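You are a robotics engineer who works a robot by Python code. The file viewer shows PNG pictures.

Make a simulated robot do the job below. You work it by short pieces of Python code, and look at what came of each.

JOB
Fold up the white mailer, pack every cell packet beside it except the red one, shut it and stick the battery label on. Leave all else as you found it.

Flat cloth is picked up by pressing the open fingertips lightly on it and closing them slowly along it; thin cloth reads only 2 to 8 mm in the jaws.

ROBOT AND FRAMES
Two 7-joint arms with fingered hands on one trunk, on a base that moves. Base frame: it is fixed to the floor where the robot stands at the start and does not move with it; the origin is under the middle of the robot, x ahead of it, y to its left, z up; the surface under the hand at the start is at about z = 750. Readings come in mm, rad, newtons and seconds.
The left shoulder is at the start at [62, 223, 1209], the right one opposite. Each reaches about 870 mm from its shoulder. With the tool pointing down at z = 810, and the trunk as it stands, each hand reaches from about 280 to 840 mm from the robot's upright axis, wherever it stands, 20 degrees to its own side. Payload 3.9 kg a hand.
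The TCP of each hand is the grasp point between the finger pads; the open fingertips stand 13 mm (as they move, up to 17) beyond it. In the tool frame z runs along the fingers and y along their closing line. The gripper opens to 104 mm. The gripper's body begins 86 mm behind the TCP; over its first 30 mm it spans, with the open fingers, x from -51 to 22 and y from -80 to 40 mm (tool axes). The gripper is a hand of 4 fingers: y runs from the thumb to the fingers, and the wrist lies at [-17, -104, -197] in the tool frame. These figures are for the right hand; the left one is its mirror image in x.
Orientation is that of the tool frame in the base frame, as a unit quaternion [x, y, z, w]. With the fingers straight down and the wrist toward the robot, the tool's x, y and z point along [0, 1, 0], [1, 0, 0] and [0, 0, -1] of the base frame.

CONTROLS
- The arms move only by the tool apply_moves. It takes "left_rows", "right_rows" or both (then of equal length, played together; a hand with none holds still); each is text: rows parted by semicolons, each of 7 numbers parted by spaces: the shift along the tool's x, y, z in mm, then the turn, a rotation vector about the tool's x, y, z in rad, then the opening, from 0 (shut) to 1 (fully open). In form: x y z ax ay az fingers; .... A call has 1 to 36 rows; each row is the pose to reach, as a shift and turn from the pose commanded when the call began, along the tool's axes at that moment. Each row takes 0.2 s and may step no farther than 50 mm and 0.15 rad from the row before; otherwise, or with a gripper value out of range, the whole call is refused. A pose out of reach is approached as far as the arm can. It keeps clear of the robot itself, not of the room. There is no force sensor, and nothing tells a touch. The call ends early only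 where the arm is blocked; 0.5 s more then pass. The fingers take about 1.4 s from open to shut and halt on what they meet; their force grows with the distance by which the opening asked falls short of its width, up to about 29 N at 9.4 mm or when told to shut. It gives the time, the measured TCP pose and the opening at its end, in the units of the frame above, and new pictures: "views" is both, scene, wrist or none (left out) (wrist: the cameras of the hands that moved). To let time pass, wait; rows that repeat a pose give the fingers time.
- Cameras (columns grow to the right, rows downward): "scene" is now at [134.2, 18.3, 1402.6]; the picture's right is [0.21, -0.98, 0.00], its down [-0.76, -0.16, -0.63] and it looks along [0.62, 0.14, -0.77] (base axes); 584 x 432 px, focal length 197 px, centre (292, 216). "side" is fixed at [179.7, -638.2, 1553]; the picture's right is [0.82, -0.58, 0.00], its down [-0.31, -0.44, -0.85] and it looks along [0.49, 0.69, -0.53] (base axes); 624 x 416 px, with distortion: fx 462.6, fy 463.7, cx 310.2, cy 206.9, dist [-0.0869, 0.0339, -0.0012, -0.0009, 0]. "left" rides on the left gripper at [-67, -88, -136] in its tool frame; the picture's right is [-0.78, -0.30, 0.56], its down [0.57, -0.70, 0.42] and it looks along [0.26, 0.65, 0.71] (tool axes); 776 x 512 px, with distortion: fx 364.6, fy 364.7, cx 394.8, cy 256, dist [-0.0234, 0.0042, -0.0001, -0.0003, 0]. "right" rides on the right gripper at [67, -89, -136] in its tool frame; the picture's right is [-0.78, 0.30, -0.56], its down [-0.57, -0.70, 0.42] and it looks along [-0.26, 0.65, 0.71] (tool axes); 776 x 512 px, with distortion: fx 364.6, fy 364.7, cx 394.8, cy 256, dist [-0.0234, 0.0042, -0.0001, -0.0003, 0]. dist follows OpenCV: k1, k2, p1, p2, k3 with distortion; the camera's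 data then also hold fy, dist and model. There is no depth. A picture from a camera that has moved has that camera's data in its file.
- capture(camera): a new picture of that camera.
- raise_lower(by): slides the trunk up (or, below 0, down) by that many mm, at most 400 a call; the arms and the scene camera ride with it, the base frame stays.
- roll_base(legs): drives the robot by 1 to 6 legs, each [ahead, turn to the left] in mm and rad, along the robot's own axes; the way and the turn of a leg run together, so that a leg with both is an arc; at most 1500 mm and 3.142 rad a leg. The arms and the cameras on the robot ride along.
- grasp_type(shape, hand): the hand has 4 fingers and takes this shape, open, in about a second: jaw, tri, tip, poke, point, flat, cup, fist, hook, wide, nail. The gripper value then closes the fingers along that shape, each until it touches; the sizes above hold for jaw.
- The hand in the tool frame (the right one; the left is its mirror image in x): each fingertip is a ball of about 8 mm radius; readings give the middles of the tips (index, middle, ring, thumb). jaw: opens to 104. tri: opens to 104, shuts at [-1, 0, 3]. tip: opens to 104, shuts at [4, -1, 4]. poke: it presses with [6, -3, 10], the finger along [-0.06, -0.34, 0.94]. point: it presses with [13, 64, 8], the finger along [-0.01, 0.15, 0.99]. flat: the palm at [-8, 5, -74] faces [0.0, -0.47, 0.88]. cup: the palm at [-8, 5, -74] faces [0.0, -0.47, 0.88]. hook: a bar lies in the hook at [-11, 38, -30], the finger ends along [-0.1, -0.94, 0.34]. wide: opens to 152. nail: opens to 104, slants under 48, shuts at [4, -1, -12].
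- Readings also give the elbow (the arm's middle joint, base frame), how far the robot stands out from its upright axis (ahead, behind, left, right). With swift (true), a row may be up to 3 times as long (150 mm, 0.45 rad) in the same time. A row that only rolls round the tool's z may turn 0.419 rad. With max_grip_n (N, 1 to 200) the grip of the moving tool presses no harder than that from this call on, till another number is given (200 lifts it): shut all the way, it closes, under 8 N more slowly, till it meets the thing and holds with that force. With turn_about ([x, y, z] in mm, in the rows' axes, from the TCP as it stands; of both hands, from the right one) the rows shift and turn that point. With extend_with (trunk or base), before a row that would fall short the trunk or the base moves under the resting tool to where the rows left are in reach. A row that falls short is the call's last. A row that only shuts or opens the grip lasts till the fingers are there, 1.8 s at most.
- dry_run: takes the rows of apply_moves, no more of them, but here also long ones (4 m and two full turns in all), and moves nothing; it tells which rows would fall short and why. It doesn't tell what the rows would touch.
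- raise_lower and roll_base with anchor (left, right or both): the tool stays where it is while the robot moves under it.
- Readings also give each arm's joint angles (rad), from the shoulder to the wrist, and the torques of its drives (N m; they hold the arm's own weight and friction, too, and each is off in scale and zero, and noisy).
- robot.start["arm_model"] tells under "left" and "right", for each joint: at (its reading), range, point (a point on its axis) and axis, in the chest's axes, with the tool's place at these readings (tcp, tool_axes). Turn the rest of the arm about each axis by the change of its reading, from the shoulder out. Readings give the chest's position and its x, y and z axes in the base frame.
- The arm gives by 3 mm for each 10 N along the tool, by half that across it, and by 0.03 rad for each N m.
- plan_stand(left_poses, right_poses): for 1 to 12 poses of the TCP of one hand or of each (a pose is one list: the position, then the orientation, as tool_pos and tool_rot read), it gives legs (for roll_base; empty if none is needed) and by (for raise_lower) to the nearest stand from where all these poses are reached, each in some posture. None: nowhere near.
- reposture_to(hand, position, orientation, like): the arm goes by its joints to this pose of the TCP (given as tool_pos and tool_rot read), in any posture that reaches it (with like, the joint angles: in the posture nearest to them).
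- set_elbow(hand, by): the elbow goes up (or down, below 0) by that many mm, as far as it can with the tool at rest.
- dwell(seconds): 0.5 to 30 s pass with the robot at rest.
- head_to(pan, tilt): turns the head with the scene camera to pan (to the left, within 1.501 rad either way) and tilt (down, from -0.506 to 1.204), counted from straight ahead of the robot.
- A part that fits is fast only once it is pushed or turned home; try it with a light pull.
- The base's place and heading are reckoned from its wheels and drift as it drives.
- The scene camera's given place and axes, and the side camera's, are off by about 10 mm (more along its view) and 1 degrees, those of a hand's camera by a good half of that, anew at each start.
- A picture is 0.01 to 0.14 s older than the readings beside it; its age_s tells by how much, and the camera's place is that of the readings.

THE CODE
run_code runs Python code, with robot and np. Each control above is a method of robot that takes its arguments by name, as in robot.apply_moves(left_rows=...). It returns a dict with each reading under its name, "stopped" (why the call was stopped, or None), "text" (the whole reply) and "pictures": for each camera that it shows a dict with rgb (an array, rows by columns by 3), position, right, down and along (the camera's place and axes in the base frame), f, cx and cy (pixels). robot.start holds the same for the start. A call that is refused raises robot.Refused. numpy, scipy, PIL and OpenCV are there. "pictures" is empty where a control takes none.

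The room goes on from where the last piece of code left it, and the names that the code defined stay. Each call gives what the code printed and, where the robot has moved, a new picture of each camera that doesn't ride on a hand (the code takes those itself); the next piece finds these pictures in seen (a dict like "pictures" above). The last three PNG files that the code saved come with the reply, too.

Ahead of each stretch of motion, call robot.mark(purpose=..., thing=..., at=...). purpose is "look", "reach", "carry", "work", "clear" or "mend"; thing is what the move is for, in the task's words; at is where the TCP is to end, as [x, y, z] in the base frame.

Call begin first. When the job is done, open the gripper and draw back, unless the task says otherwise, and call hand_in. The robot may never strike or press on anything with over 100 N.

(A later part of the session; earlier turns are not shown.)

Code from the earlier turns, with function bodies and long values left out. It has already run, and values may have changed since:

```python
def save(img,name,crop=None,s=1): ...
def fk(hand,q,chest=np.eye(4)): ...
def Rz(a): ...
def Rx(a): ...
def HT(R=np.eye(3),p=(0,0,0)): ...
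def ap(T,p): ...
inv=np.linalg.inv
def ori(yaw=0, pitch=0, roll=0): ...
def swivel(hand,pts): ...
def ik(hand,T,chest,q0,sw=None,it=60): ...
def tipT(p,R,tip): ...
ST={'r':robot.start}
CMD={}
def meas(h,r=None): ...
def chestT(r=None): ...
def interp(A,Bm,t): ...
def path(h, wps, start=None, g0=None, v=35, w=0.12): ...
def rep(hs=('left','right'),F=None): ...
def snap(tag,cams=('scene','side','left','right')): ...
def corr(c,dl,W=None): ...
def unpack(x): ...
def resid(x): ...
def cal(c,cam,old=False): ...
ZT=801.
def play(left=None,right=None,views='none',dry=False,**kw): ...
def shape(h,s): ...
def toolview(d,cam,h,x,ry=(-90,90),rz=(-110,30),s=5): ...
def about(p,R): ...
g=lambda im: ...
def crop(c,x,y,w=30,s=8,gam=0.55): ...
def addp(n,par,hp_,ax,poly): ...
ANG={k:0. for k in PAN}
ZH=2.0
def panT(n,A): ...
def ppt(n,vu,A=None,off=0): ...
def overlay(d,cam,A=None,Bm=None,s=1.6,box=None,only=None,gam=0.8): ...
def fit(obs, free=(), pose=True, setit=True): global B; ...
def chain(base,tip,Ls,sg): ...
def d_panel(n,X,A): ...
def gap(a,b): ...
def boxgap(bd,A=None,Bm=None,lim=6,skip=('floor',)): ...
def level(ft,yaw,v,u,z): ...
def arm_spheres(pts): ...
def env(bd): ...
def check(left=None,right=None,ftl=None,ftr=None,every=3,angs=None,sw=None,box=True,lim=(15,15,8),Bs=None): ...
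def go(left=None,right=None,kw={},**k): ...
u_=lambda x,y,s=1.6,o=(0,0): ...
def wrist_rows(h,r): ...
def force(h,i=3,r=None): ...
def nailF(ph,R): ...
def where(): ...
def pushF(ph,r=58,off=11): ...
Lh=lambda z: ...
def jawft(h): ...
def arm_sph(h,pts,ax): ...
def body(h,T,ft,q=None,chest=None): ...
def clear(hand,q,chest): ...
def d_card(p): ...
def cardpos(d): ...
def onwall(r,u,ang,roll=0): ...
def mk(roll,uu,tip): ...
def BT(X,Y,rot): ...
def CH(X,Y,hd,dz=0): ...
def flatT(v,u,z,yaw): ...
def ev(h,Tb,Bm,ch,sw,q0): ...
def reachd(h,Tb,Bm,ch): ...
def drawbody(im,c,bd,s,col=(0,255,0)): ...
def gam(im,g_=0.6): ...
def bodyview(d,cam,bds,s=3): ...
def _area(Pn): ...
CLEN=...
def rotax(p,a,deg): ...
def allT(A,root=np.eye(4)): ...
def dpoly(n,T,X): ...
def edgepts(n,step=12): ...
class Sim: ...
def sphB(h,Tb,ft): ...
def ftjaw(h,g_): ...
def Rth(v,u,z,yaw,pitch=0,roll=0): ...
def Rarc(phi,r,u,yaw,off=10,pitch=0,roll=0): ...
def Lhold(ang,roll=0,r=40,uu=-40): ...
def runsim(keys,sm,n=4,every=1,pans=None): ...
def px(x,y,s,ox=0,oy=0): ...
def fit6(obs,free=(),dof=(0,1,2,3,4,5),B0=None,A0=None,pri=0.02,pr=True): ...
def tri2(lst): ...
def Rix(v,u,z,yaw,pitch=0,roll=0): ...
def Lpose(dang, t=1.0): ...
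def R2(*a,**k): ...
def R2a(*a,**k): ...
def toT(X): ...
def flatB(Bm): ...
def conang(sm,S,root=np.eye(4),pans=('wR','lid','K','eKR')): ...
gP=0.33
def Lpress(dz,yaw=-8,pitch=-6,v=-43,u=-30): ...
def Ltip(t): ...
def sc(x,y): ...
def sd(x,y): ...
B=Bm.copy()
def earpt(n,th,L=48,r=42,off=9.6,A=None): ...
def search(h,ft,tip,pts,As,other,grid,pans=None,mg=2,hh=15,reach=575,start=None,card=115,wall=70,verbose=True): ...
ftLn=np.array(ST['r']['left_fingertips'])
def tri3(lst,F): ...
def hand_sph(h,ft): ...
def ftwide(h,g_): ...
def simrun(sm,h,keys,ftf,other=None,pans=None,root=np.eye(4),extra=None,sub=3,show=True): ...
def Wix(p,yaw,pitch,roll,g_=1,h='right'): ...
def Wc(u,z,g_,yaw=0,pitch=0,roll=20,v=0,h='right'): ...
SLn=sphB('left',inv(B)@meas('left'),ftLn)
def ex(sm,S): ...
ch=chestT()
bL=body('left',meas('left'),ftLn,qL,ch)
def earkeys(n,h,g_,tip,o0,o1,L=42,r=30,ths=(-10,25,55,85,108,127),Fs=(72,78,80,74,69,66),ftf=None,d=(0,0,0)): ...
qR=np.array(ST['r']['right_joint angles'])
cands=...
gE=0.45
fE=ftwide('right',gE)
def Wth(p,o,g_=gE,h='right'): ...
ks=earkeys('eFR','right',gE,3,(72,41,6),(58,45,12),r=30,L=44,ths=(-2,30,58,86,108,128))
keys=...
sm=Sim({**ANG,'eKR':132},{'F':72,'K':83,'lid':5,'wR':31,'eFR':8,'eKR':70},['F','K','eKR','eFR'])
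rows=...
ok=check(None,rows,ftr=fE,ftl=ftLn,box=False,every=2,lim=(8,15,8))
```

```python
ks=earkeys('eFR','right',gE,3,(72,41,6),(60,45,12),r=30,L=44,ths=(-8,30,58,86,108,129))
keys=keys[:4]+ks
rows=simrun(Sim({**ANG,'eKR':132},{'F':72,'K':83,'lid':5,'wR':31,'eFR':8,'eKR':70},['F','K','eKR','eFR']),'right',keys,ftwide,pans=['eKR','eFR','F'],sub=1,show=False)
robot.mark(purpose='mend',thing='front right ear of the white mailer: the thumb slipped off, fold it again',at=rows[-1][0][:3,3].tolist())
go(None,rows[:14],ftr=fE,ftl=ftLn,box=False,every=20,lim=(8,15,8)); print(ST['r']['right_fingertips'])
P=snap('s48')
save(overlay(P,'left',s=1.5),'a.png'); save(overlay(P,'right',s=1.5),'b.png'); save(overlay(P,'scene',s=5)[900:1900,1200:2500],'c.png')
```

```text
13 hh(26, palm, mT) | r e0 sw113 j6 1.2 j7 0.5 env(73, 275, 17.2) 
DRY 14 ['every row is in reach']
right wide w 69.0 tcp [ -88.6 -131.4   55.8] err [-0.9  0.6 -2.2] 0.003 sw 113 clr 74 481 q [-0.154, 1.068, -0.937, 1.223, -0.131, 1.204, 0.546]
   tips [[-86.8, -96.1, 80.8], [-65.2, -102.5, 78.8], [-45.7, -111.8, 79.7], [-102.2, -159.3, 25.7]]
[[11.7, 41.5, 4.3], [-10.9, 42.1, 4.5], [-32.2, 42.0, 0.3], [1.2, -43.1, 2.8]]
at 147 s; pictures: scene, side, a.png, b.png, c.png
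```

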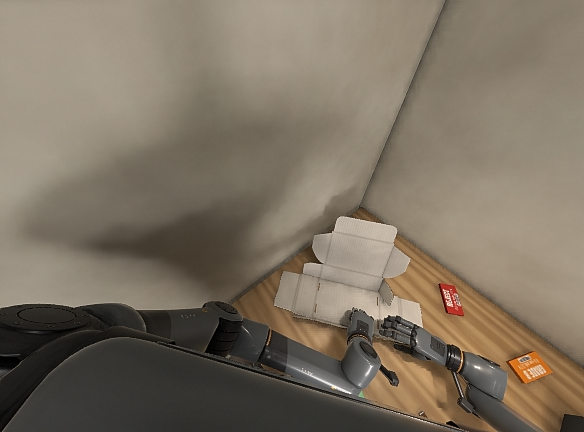

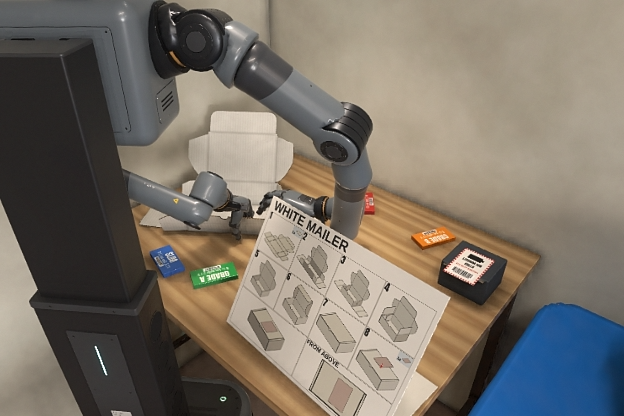

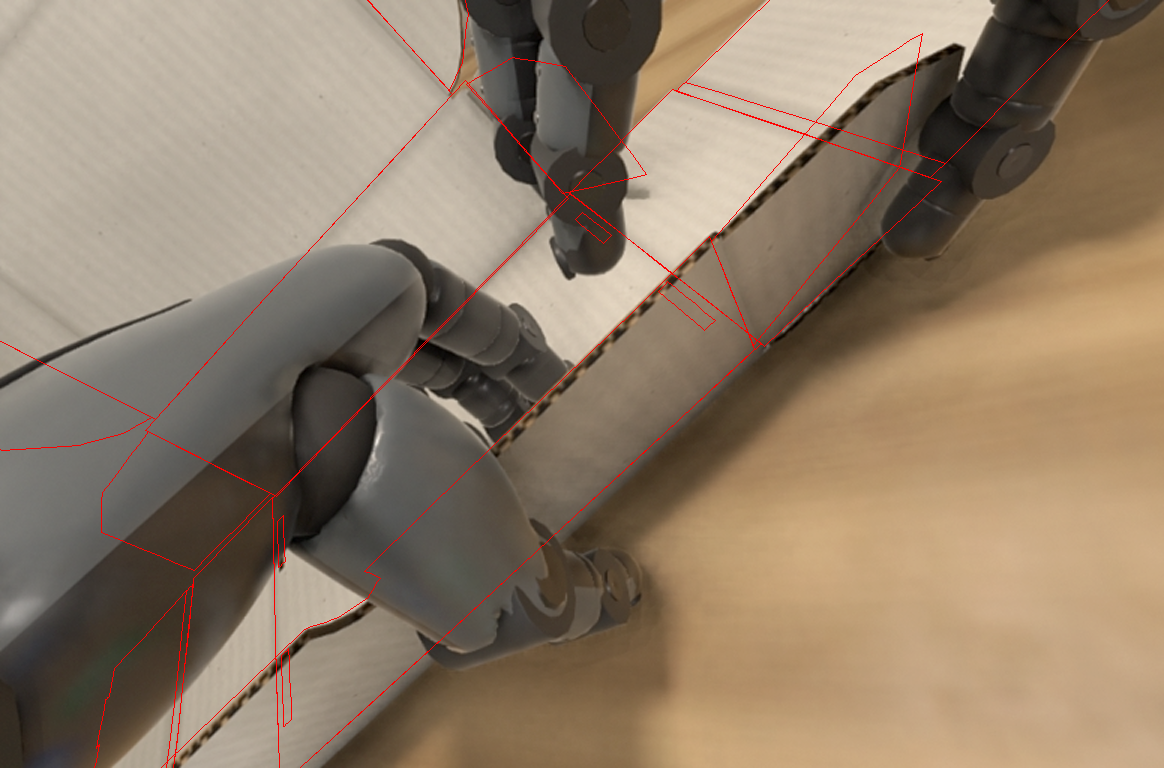

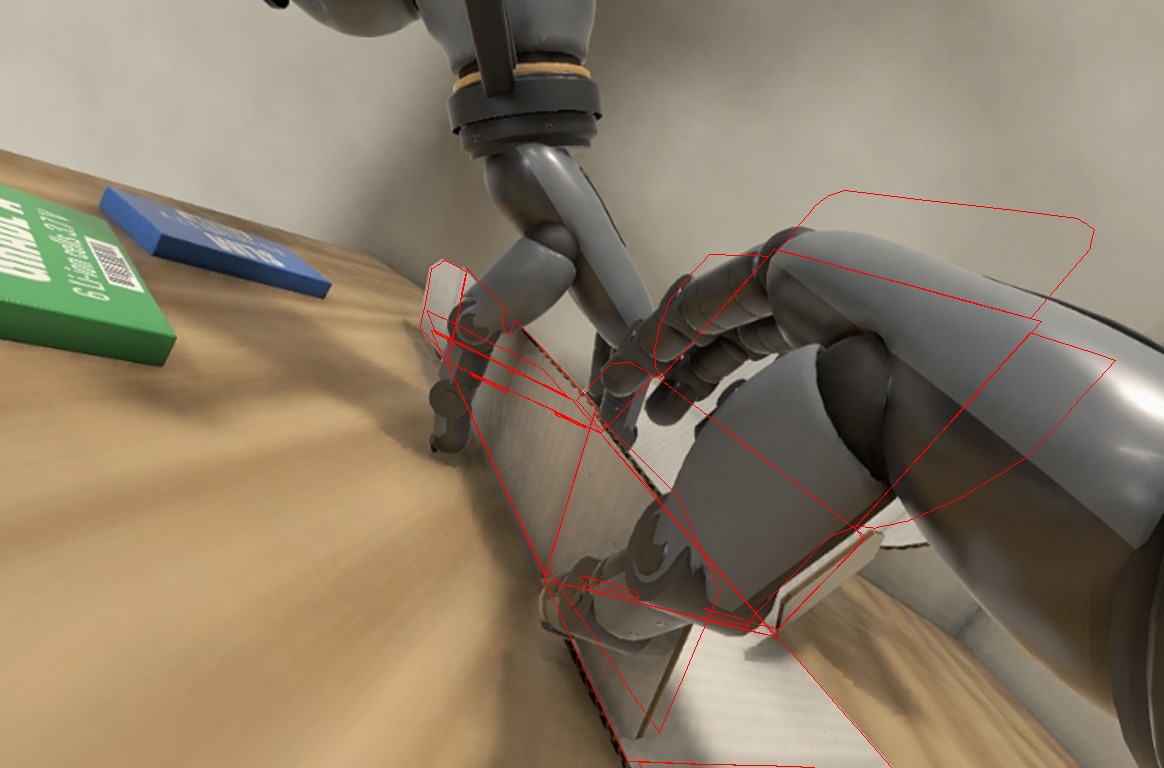

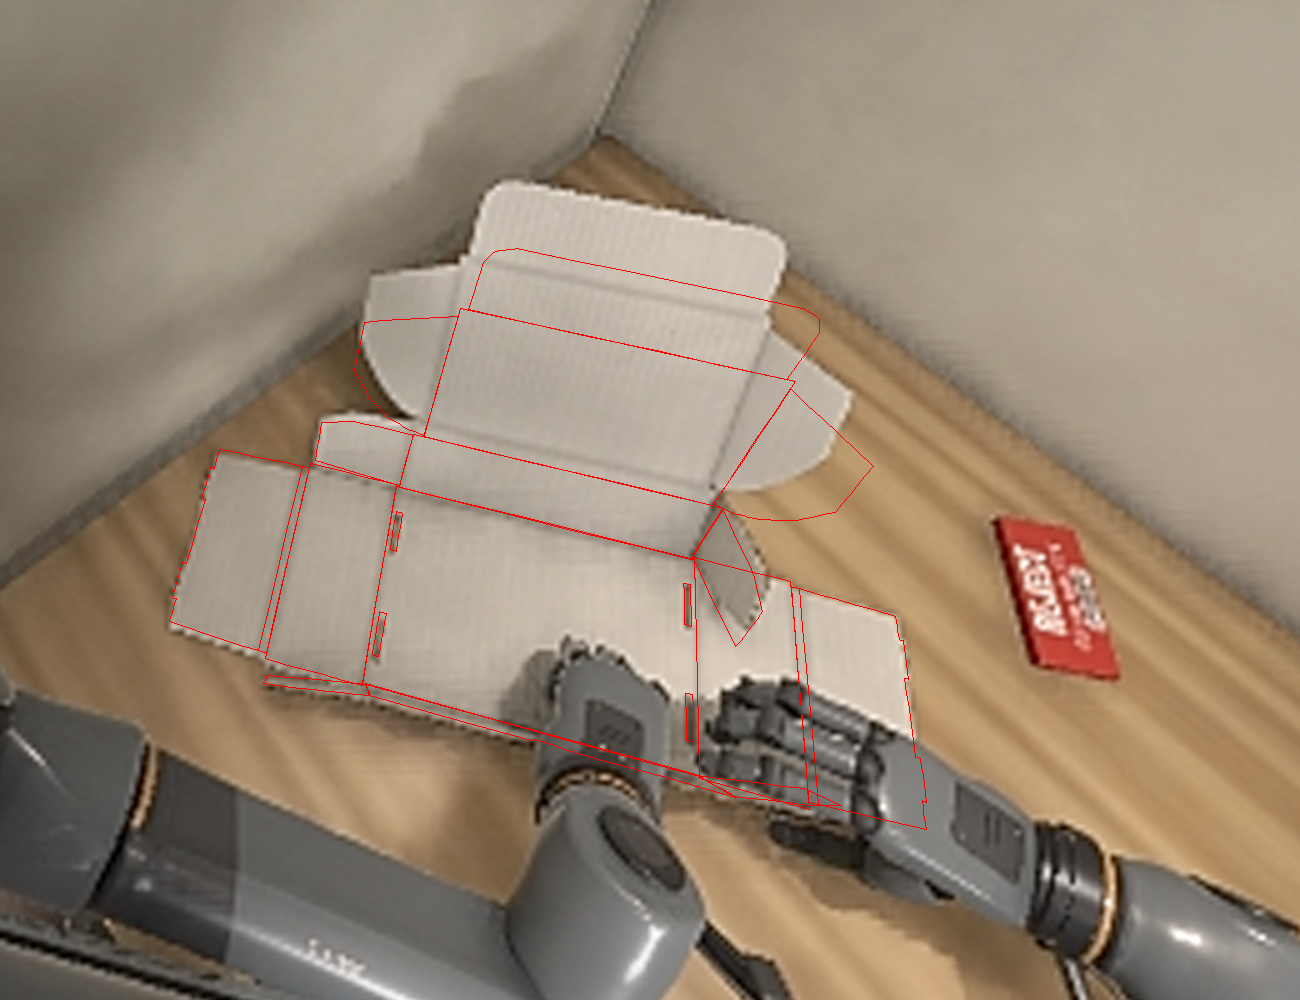

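```python
robot.mark(purpose='work',thing='front right ear of the white mailer: fold it in',at=rows[-1][0][:3,3].tolist())
go(None,rows[14:]+[rows[-1]]*2,ftr=fE,ftl=ftLn,box=False,every=20,lim=(8,15,8)); print(ST['r']['right_fingertips'])
P=snap('s49'); ANG.update(K=64,eKR=62); A={**ANG,'eFR':128,'F':64}
save(overlay(P,'left',A,s=1.5),'a.png'); save(overlay(P,'right',A,s=1.5),'b.png'); save(overlay(P,'scene',A,s=5)[900:1900,1200:2500],'c.png')
```

```text
11 hh(16, palm, iT) | r e0 sw100 j6 1.0 j7 0.6 env(48, 298, 37.3) 
DRY 12 ['every row is in reach']
right wide w 71.1 tcp [-31.4 -74.6  80.2] err [0.5 1.9 0.8] 0.006 sw 100 clr 52 483 q [-0.187, 1.005, -0.862, 1.407, 0.009, 0.969, 0.635]
   tips [[-20.5, -43.4, 108.3], [-1.0, -53.9, 103.9], [16.2, -67.2, 102.2], [-50.0, -94.9, 47.9]]
[[11.7, 41.5, 4.3], [-10.9, 42.1, 4.5], [-32.2, 42.0, 0.3], [-0.8, -42.2, 4.3]]
at 150 s; pictures: scene, side, a.png, b.png, c.png
```

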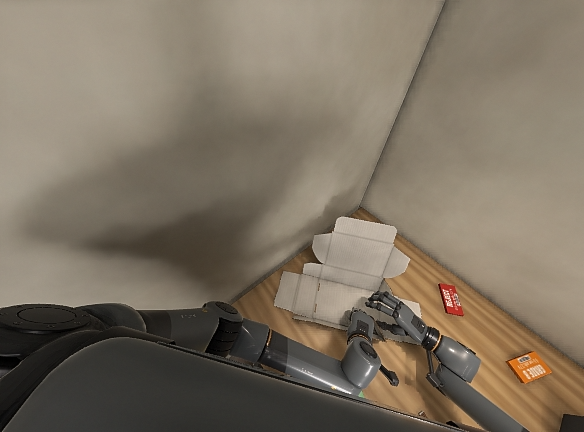

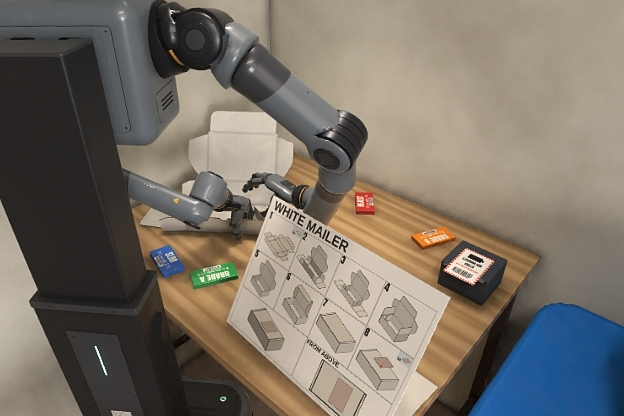

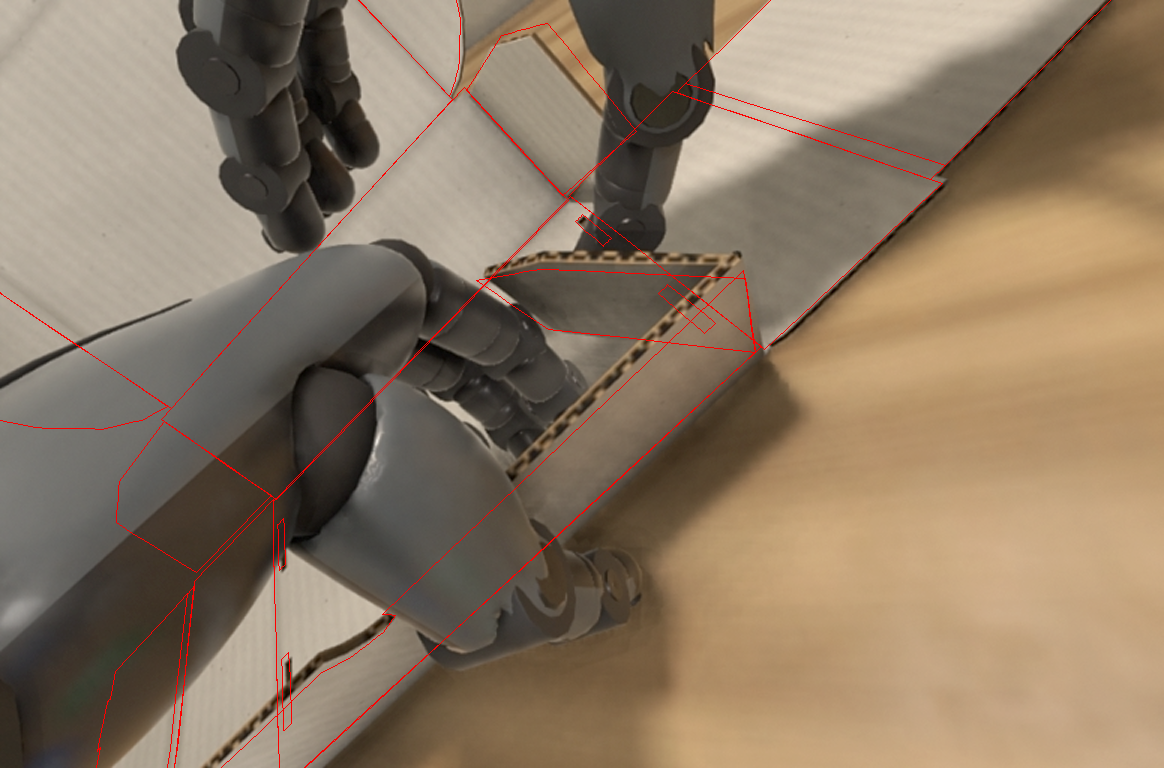

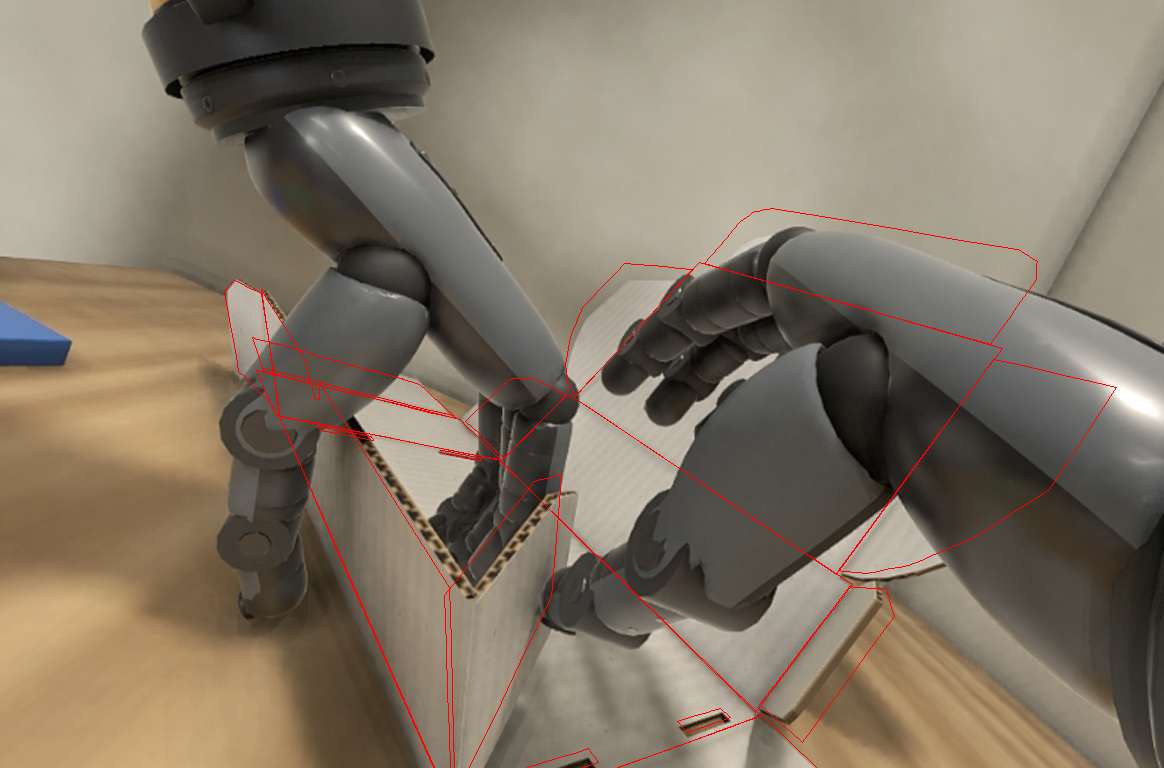

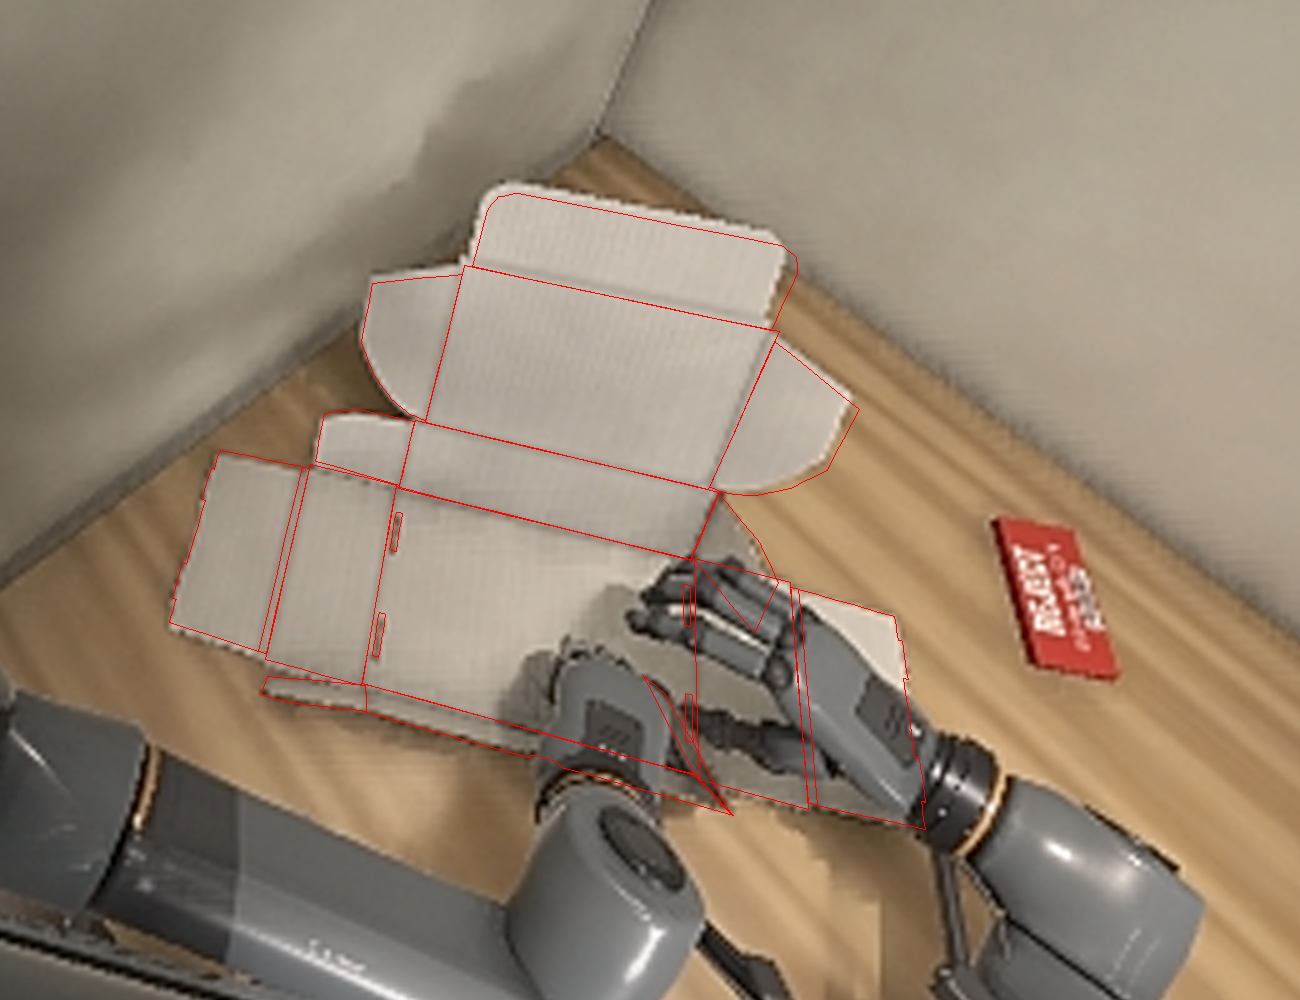

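```python
ANG.update(F=66,K=62,eKR=64,eFR=62,lid=1)
qR=np.array(ST['r']['right_joint angles']); qL=np.array(ST['r']['left_joint angles']); ch=chestT()
for v,yaw,p in [(-40,55,38),(-45,45,38),(-45,55,30),(-50,40,40),(-30,70,35),(-50,50,42)]:
    s=f'{v,yaw,p}: '
    for (u,z) in [(-285,13),(-243,13),(-225,80),(-160,125),(-85,118)]:
        T=Wth((v,u,z),(yaw,p,5),.5); q=qR
        for t in np.linspace(.1,1,10): q,e=ik('right',interp(CMD['right'],B@T,t),ch,q)
        b=body('right',B@T,ftwide('right',.5),q,ch); s+=f' e{e:.0f} k{q[3]:.2f} sw{swivel("right",fk("right",q,ch)[1]):.0f} c{env(b)[0]} lo{(b[0][58:,2]-b[0][58:,3]).min()-ZT:.0f} |'
    print(s)
bLn=body('left',meas('left'),np.array(ST['r']['left_fingertips']),qL,ch)
save(bodyview(P,'right',[bLn],1.5),'a.png')
```

```text
(-40, 55, 38):  e0 k0.80 sw108 c85 lo65 | e0 k1.01 sw109 c80 lo66 | e0 k1.41 sw112 c106 lo131 | e0 k1.75 sw108 c97 lo177 | e0 k1.86 sw96 c57 lo171 |
(-45, 45, 38):  e0 k0.98 sw110 c71 lo67 | e0 k1.16 sw109 c58 lo69 | e0 k1.52 sw111 c76 lo135 | e0 k1.84 sw104 c61 lo181 | e0 k1.95 sw90 c17 lo177 |
(-45, 55, 30):  e0 k0.99 sw112 c103 lo87 | e0 k1.17 sw111 c96 lo88 | e0 k1.51 sw114 c118 lo153 | e0 k1.83 sw110 c108 lo198 | e0 k1.94 sw98 c68 lo191 |
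(-50, 40, 40):  e0 k1.03 sw110 c55 lo62 | e0 k1.20 sw108 c39 lo65 | e0 k1.56 sw109 c54 lo132 | e0 k1.87 sw102 c37 lo179 | e0 k1.97 sw86 c-7 lo175 |
(-30, 70, 35):  e0 k0.53 sw99 c92 lo73 | e0 k0.82 sw107 c101 lo73 | e0 k1.25 sw111 c146 lo135 | e0 k1.61 sw109 c148 lo178 | e0 k1.74 sw101 c116 lo170 |
(-50, 50, 42):  e0 k0.82 sw109 c67 lo54 | e0 k1.03 sw109 c62 lo56 | e0 k1.43 sw112 c81 lo122 | e0 k1.77 sw108 c68 lo169 | e0 k1.88 sw95 c26 lo164 |
at 150 s; pictures: a.png
```

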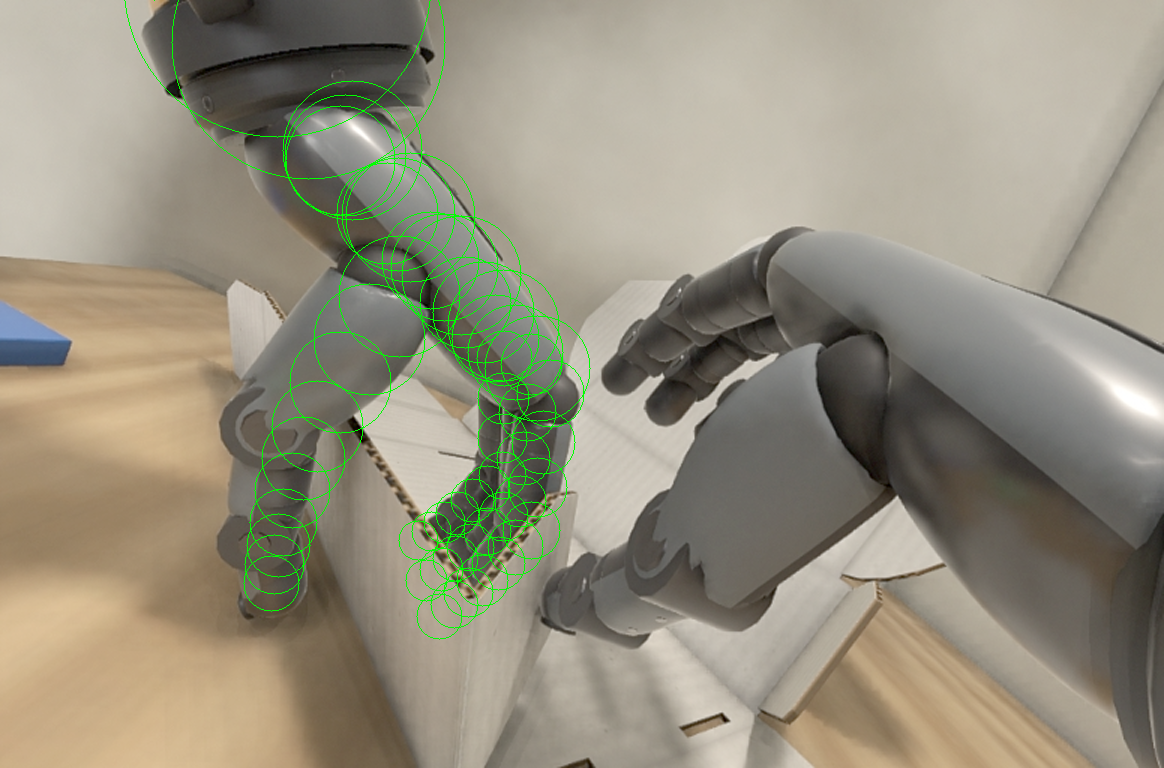

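```python
_hs2=globals().get('_hs2',hand_sph)
def hand_sph(h,ft):
    s,lab=_hs2(h,ft); t=np.array(ft[3],float)
    if t[1]<20:
        b=s[30,:3].copy(); fr=np.array([0,.15,.3,.45,.56,.67,.78,.86,.93,1]); e=(t-b)/np.linalg.norm(t-b); nn=-np.cross(e,[1.,0,0]); nn/=np.linalg.norm(nn)
        s[30:40,:3]=b+fr[:,None]*(t-b)+np.interp(fr,[0,.45,.78,1],[0,1,.6,0])[:,None]*nn*np.interp(t[1],[-80,-27,-5],[0,11,16])
    return s,lab
oF=(62,38,5)
R=path('right',[(B@Wth((-48,-135,50),(60,43,10)),.47,25),(B@Wth((-42,-215,60),(61,40,7)),.5,35),(B@Wth((-36,-280,52),oF),.5,35),(B@Wth((-35,-292,30),oF),.5,14),(B@Wth((-35,-290,13),oF),.5,10)])
Gp=about((-87,-40,36),Rz(-8))@onwall(36,-40,74); print(Gp)
Gt=about((0,122,0),Rx(-9))@Gp
L=[(CMD['left'],gP)]*2+path('left',[(B@about((-87,-40,36),np.eye(3))@HT(np.eye(3),(0,0,-4))@Gp,0.25,12),(B@Gp,0.0,3)])
L=L+[L[-1]]
L2=path('left',[(B@Gt,0.,7)],start=B@Gp,g0=0.)
print(len(R),len(L),len(L2))
robot.mark(purpose='reach',thing='right side flap of the white mailer: pinch the front wall and tip the blank',at=R[-1][0][:3,3].tolist())
go(L+L2,R,ftr=ftwide('right',.5),ftl=ftjaw('left',.1),box=False,every=2,lim=(8,15,8))
P=snap('s50'); Br=B@HT(Rx(-6),(0,2,15))
save(overlay(P,'left',Bm=Br,s=1.5),'a.png'); save(overlay(P,'right',Bm=Br,s=1.5),'b.png'); save(overlay(P,'scene',Bm=Br,s=5)[900:1900,1200:2500],'c.png')
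```

```text
[[  0.1   1.    0.3 -86.4]
 [  1.   -0.1  -0.  -40.1]
 [  0.    0.3  -1.   36.6]
 [  0.    0.    0.    1. ]]
11 8 4
 1 hh(29, palm, iT) | l e0 sw28 j6 -1.2 j7 1.7 env(131, 88, -6.4)  | r e0 sw105 j6 1.0 j7 0.6 env(69, 275, 39.2) 
 3 hh(76, i0, iT) | l e0 sw27 j6 -1.3 j7 1.9 env(108, 93, 9.6)  | r e0 sw110 j6 1.1 j7 0.6 env(94, 241, 45.9) 
 5 hh(128, i0, iT) | l e0 sw26 j6 -1.4 j7 1.9 env(97, 97, 19.5)  | r e0 sw112 j6 1.2 j7 0.7 env(112, 204, 45.4) 
 7 hh(161, i1, iT) | l e0 sw26 j6 -1.4 j7 1.9 env(97, 96, 21.5)  | r e0 sw109 j6 1.4 j7 0.6 env(105, 179, 30.4) 
 9 hh(171, i1, iT) | l e0 sw27 j6 -1.3 j7 2.0 env(100, 78, 33.9)  | r e0 sw103 j6 1.5 j7 0.6 env(87, 176, 10.9) 
11 hh(178, i2, iT) | l e0 sw28 j6 -1.3 j7 2.0 env(106, 62, 46.2)  | r e0 sw99 j6 1.5 j7 0.6 env(80, 176, 2.4) 
DRY 12 ['every row is in reach']
left jaw w 5.9 tcp [-85.8 -31.2  61.6] err [0.6 1.1 0.1] 0.008 sw 28 clr 160 59 q [0.361, 0.084, -1.777, 1.382, -0.665, -1.325, 2.004]
   tips [[-76.8, -40.3, 62.9], [-75.4, -21.9, 60.4], [-73.8, -2.8, 58.6], [-88.5, -32.7, 61.8]]
right wide w 73.8 tcp [ -18.7 -266.    43.9] err [-0.1 -1.1  0.1] 0.004 sw 100 clr 81 478 q [0.091, 0.915, -1.007, 0.572, -0.019, 1.503, 0.625]
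   tips [[-8.9, -227.7, 68.5], [10.2, -237.9, 67.1], [29.1, -251.1, 68.3], [-37.1, -296.3, 14.5]]
at 153 s; pictures: scene, side, a.png, b.png, c.png
```

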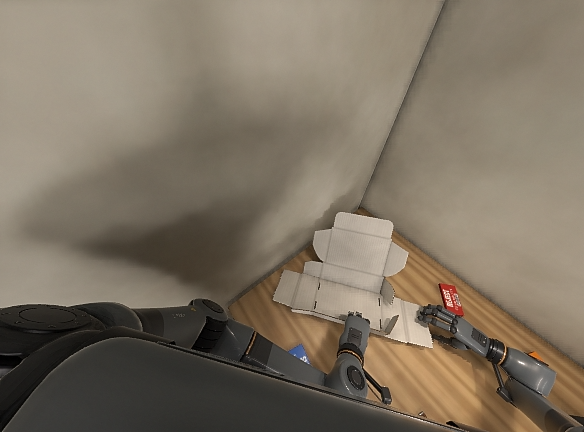

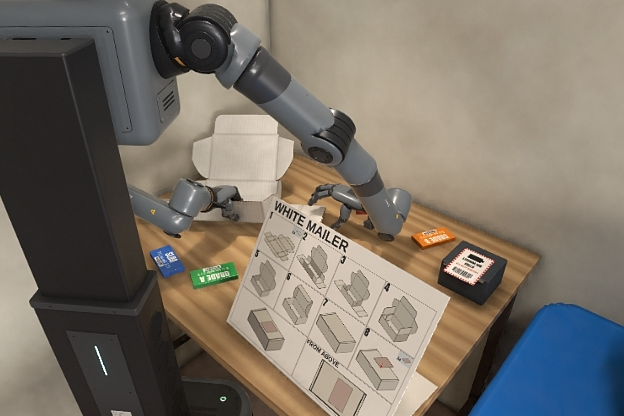

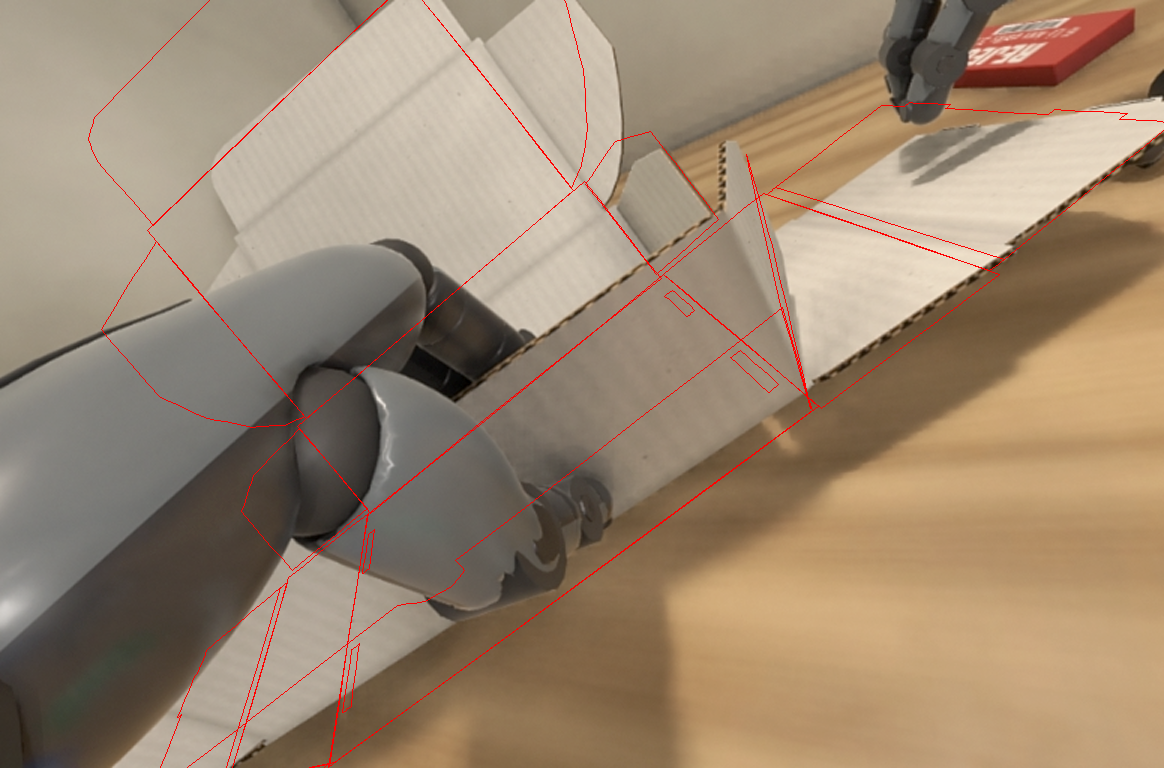

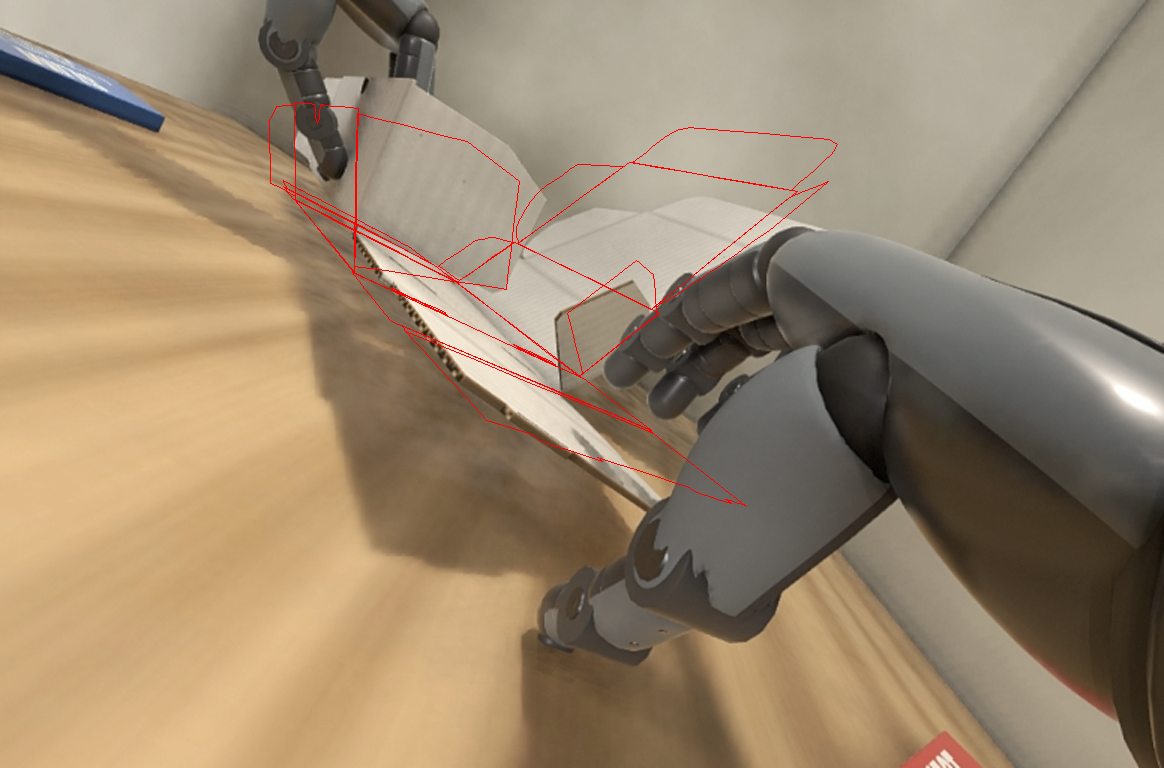

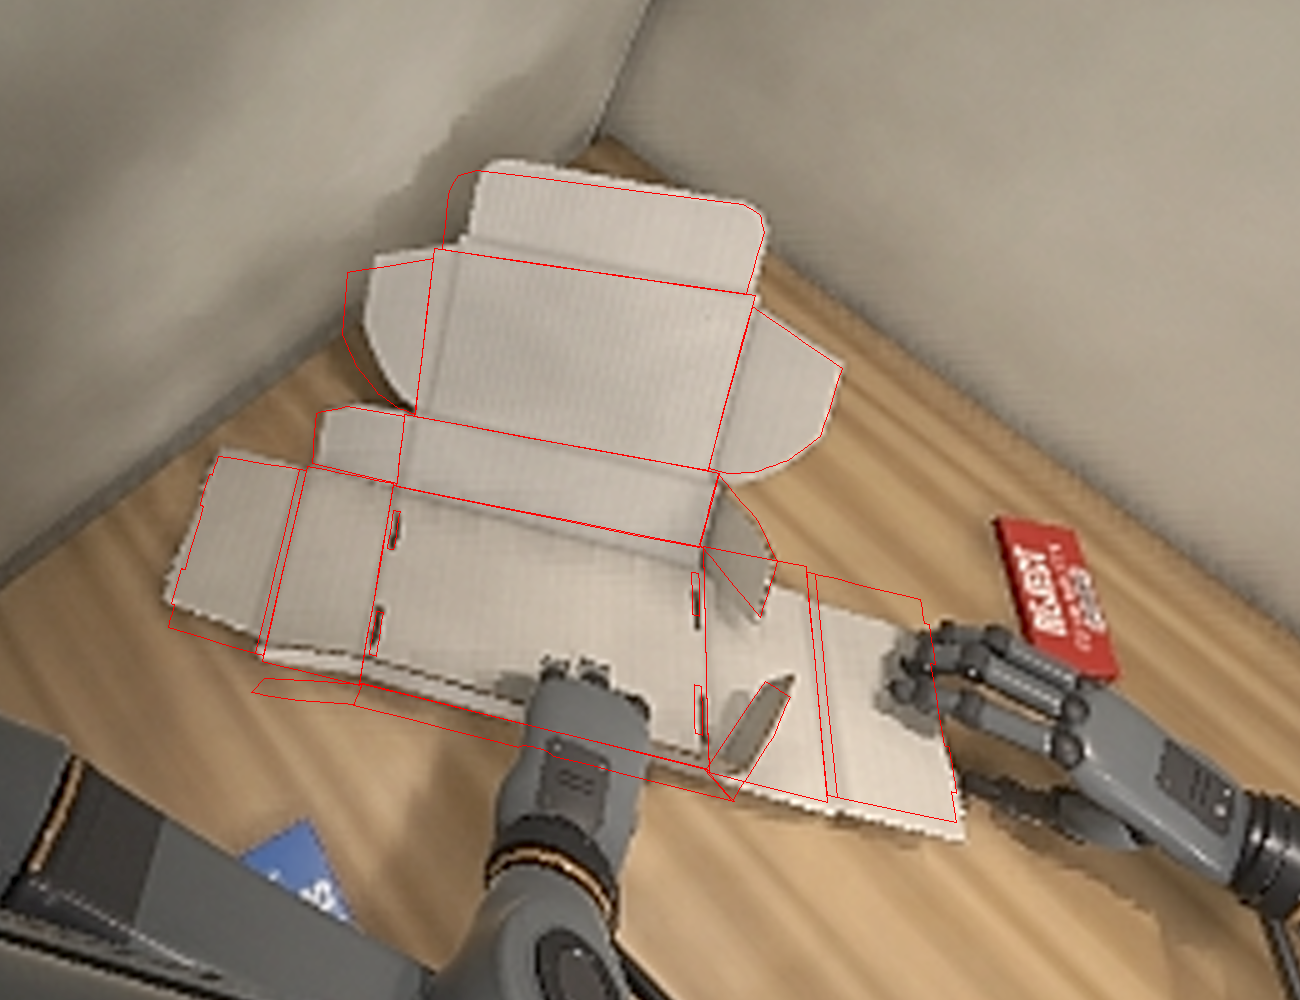

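```python
d=P
obs=[(d,'right','iR',(-70,-265.5),px(460,379,1.5)),(d,'right','floor',(-77,-118),px(356,235,1.5)),(d,'right','F',(-146.5,-115.5),px(416,79,1.5)),(d,'right','eFR',(-129,-186.5),px(546,199,1.5)),(d,'right','eKR',(129,-186.5),px(557,318,1.5)),(d,'right','eKR',(141.5,-162),px(632,283,1.5)),(d,'right','iR',(-53,-268.5),px(508,414,1.5)),
(d,'left','F',(-146.5,-115.5),px(721,210,1.5)),(d,'left','floor',(-75.5,-115.5),px(806,388,1.5)),(d,'left','oR',(-77,-190),px(1008,253,1.5)),(d,'left','iR',(70,-265.5),px(912,138,1.5)),(d,'left','wR',(213,-169),px(616,46,1.5)),(d,'left','lid',(286,-107.5),px(480,39,1.5)),
(d,'scene','iL',(70,265.5),sc(222,449)),(d,'scene','iL',(-70,265.5),sc(165,600)),(d,'scene','iR',(-70,-265.5),sc(964,838)),(d,'scene','wR',(267,-169),sc(843,366)),(d,'scene','floor',(39.5,112),sc(394,530)),(d,'scene','floor',(-39.5,112),sc(375,626)),(d,'scene','floor',(-39.5,-112),sc(702,720)),(d,'scene','floor',(39.5,-112),sc(696,609)),(d,'scene','wL',(267,169),sc(376,255)),(d,'scene','eFR',(-129,-186.5),sc(792,676))]
Bm,A=fit6(obs,free=('F','K','lid','oR','oL','wR','eKR','eFR'))
Bm50,A50=Bm,A
Ts=allT(A,inv(B)@Bm)
for n,vu in [('iR',(-70,-265.5)),('iR',(-40,-268.5)),('iR',(0,-265.5)),('iR',(70,-265.5)),('floor',(-75.5,-118)),('floor',(-75.5,118)),('floor',(75.5,118)),('floor',(75.5,-118))]:
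    print(n,vu,ap(Ts[n],np.array([[*vu,ZH]]))[0])
print(ST['r']['right_fingertips'])
```

```text
pose [-5.1  3.  24.2 -2.7 11.4 -2.2] {'F': 72.6, 'K': 98.1, 'lid': -46.0, 'oR': 0.0, 'oL': 1.5, 'wR': 5.3, 'eKR': 50.7, 'eFR': 63.0} res [  1.8   1.2  -1.1  -2.5  -0.1   1.4   0.1  -1.1  16.1 -10.2 -18.2   5.1   2.5   1.4  -1.3   1.2  -3.6   1.7   1.8   0.7  -0.2   0.8   8.   -2.9   0.6   0.8  -0.6  -0.5  -1.    0.5  -0.5   0.3   0.9
   2.9   0.   -0.2   0.1  -0.3  -0.3  -0.7  -0.3  -0.1  -1.9   4.5   0.2  -0.6]
iR (-70, -265.5) [ -80.9 -259.4   52.4]
iR (-40, -268.5) [ -51.6 -263.5   46.6]
iR (0, -265.5) [ -12.4 -262.    38.5]
iR (70, -265.5) [  56.2 -264.7   24.6]
floor (-75.5, -118) [ -82.1 -111.9   46.6]
floor (-75.5, 118) [-75.3 123.7  35.6]
floor (75.5, 118) [ 72.6 118.1   5.6]
floor (75.5, -118) [  65.8 -117.6   16.6]
[[11.4, 44.9, 4.9], [-10.3, 45.2, 4.4], [-33.0, 44.9, 0.2], [-0.6, -46.0, 1.6]]
at 153 s; pictures: none, as the robot has not moved
```

```python
import inspect
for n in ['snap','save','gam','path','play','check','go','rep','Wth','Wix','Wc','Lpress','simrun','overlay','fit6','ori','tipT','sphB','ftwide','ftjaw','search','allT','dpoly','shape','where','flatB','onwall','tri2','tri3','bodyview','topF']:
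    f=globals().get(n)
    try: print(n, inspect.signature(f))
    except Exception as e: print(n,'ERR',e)
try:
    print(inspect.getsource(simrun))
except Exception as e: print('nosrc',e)
print(ANG)
print(B); print(Bm50)
print(rep())
```

```text
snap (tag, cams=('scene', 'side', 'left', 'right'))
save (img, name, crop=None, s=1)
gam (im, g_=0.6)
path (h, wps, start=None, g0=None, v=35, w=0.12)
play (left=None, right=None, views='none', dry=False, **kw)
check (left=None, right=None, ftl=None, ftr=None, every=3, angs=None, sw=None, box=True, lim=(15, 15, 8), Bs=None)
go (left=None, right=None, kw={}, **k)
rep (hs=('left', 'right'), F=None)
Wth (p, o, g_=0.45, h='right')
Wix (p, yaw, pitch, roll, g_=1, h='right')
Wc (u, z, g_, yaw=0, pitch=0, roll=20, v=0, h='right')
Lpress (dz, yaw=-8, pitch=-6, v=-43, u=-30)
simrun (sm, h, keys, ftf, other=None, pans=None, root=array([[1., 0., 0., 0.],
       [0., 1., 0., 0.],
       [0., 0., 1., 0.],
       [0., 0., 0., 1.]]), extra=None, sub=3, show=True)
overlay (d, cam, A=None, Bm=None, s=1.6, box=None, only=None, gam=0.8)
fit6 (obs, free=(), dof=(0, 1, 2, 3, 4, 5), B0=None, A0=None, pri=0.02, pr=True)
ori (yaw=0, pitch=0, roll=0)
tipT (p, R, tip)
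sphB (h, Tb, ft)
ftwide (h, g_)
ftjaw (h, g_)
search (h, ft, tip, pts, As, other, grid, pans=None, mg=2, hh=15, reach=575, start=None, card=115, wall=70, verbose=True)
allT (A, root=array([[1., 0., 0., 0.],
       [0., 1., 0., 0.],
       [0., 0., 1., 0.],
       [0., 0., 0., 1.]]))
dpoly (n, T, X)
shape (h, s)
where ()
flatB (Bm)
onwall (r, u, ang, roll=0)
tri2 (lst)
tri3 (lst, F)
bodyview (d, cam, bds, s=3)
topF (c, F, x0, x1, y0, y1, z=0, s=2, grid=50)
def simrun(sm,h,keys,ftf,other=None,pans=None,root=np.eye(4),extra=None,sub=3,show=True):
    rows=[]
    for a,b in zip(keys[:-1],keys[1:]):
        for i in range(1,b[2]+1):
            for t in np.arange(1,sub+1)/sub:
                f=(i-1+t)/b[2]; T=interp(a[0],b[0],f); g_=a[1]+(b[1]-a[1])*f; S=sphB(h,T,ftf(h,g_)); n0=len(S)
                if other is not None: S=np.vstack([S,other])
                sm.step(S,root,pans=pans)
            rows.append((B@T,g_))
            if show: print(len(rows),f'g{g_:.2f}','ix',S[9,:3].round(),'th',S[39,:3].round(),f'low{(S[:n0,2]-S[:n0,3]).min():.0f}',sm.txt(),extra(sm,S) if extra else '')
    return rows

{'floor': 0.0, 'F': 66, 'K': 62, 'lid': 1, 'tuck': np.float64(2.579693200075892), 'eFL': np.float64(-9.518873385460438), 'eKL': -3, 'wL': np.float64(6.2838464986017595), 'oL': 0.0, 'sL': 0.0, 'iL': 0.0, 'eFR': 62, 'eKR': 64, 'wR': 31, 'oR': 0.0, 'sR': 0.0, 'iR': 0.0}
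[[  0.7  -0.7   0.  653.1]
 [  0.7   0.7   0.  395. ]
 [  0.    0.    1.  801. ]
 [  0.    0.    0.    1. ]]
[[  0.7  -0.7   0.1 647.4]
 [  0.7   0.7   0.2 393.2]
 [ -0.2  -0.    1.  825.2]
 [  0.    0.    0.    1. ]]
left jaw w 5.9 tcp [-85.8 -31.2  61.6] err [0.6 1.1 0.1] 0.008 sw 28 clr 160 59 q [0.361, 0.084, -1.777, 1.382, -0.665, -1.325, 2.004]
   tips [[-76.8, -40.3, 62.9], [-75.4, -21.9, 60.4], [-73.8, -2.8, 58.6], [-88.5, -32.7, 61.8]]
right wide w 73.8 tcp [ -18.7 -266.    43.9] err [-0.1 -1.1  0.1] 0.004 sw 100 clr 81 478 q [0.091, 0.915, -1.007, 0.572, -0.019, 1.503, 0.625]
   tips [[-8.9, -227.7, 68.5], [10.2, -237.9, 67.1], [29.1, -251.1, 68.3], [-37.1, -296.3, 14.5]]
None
at 153 s; pictures: none, as the robot has not moved
```

```python
snap('c1')
print(P.keys())
save(P['scene']['rgb'],'a.png',None,2)
save(gam(P['right']['rgb']),'b.png',None,1.5)
save(gam(P['left']['rgb']),'c.png',None,1.5)
```

```text
dict_keys(['scene', 'side', 'left', 'right', 'r'])
at 153 s; pictures: a.png, b.png, c.png
```

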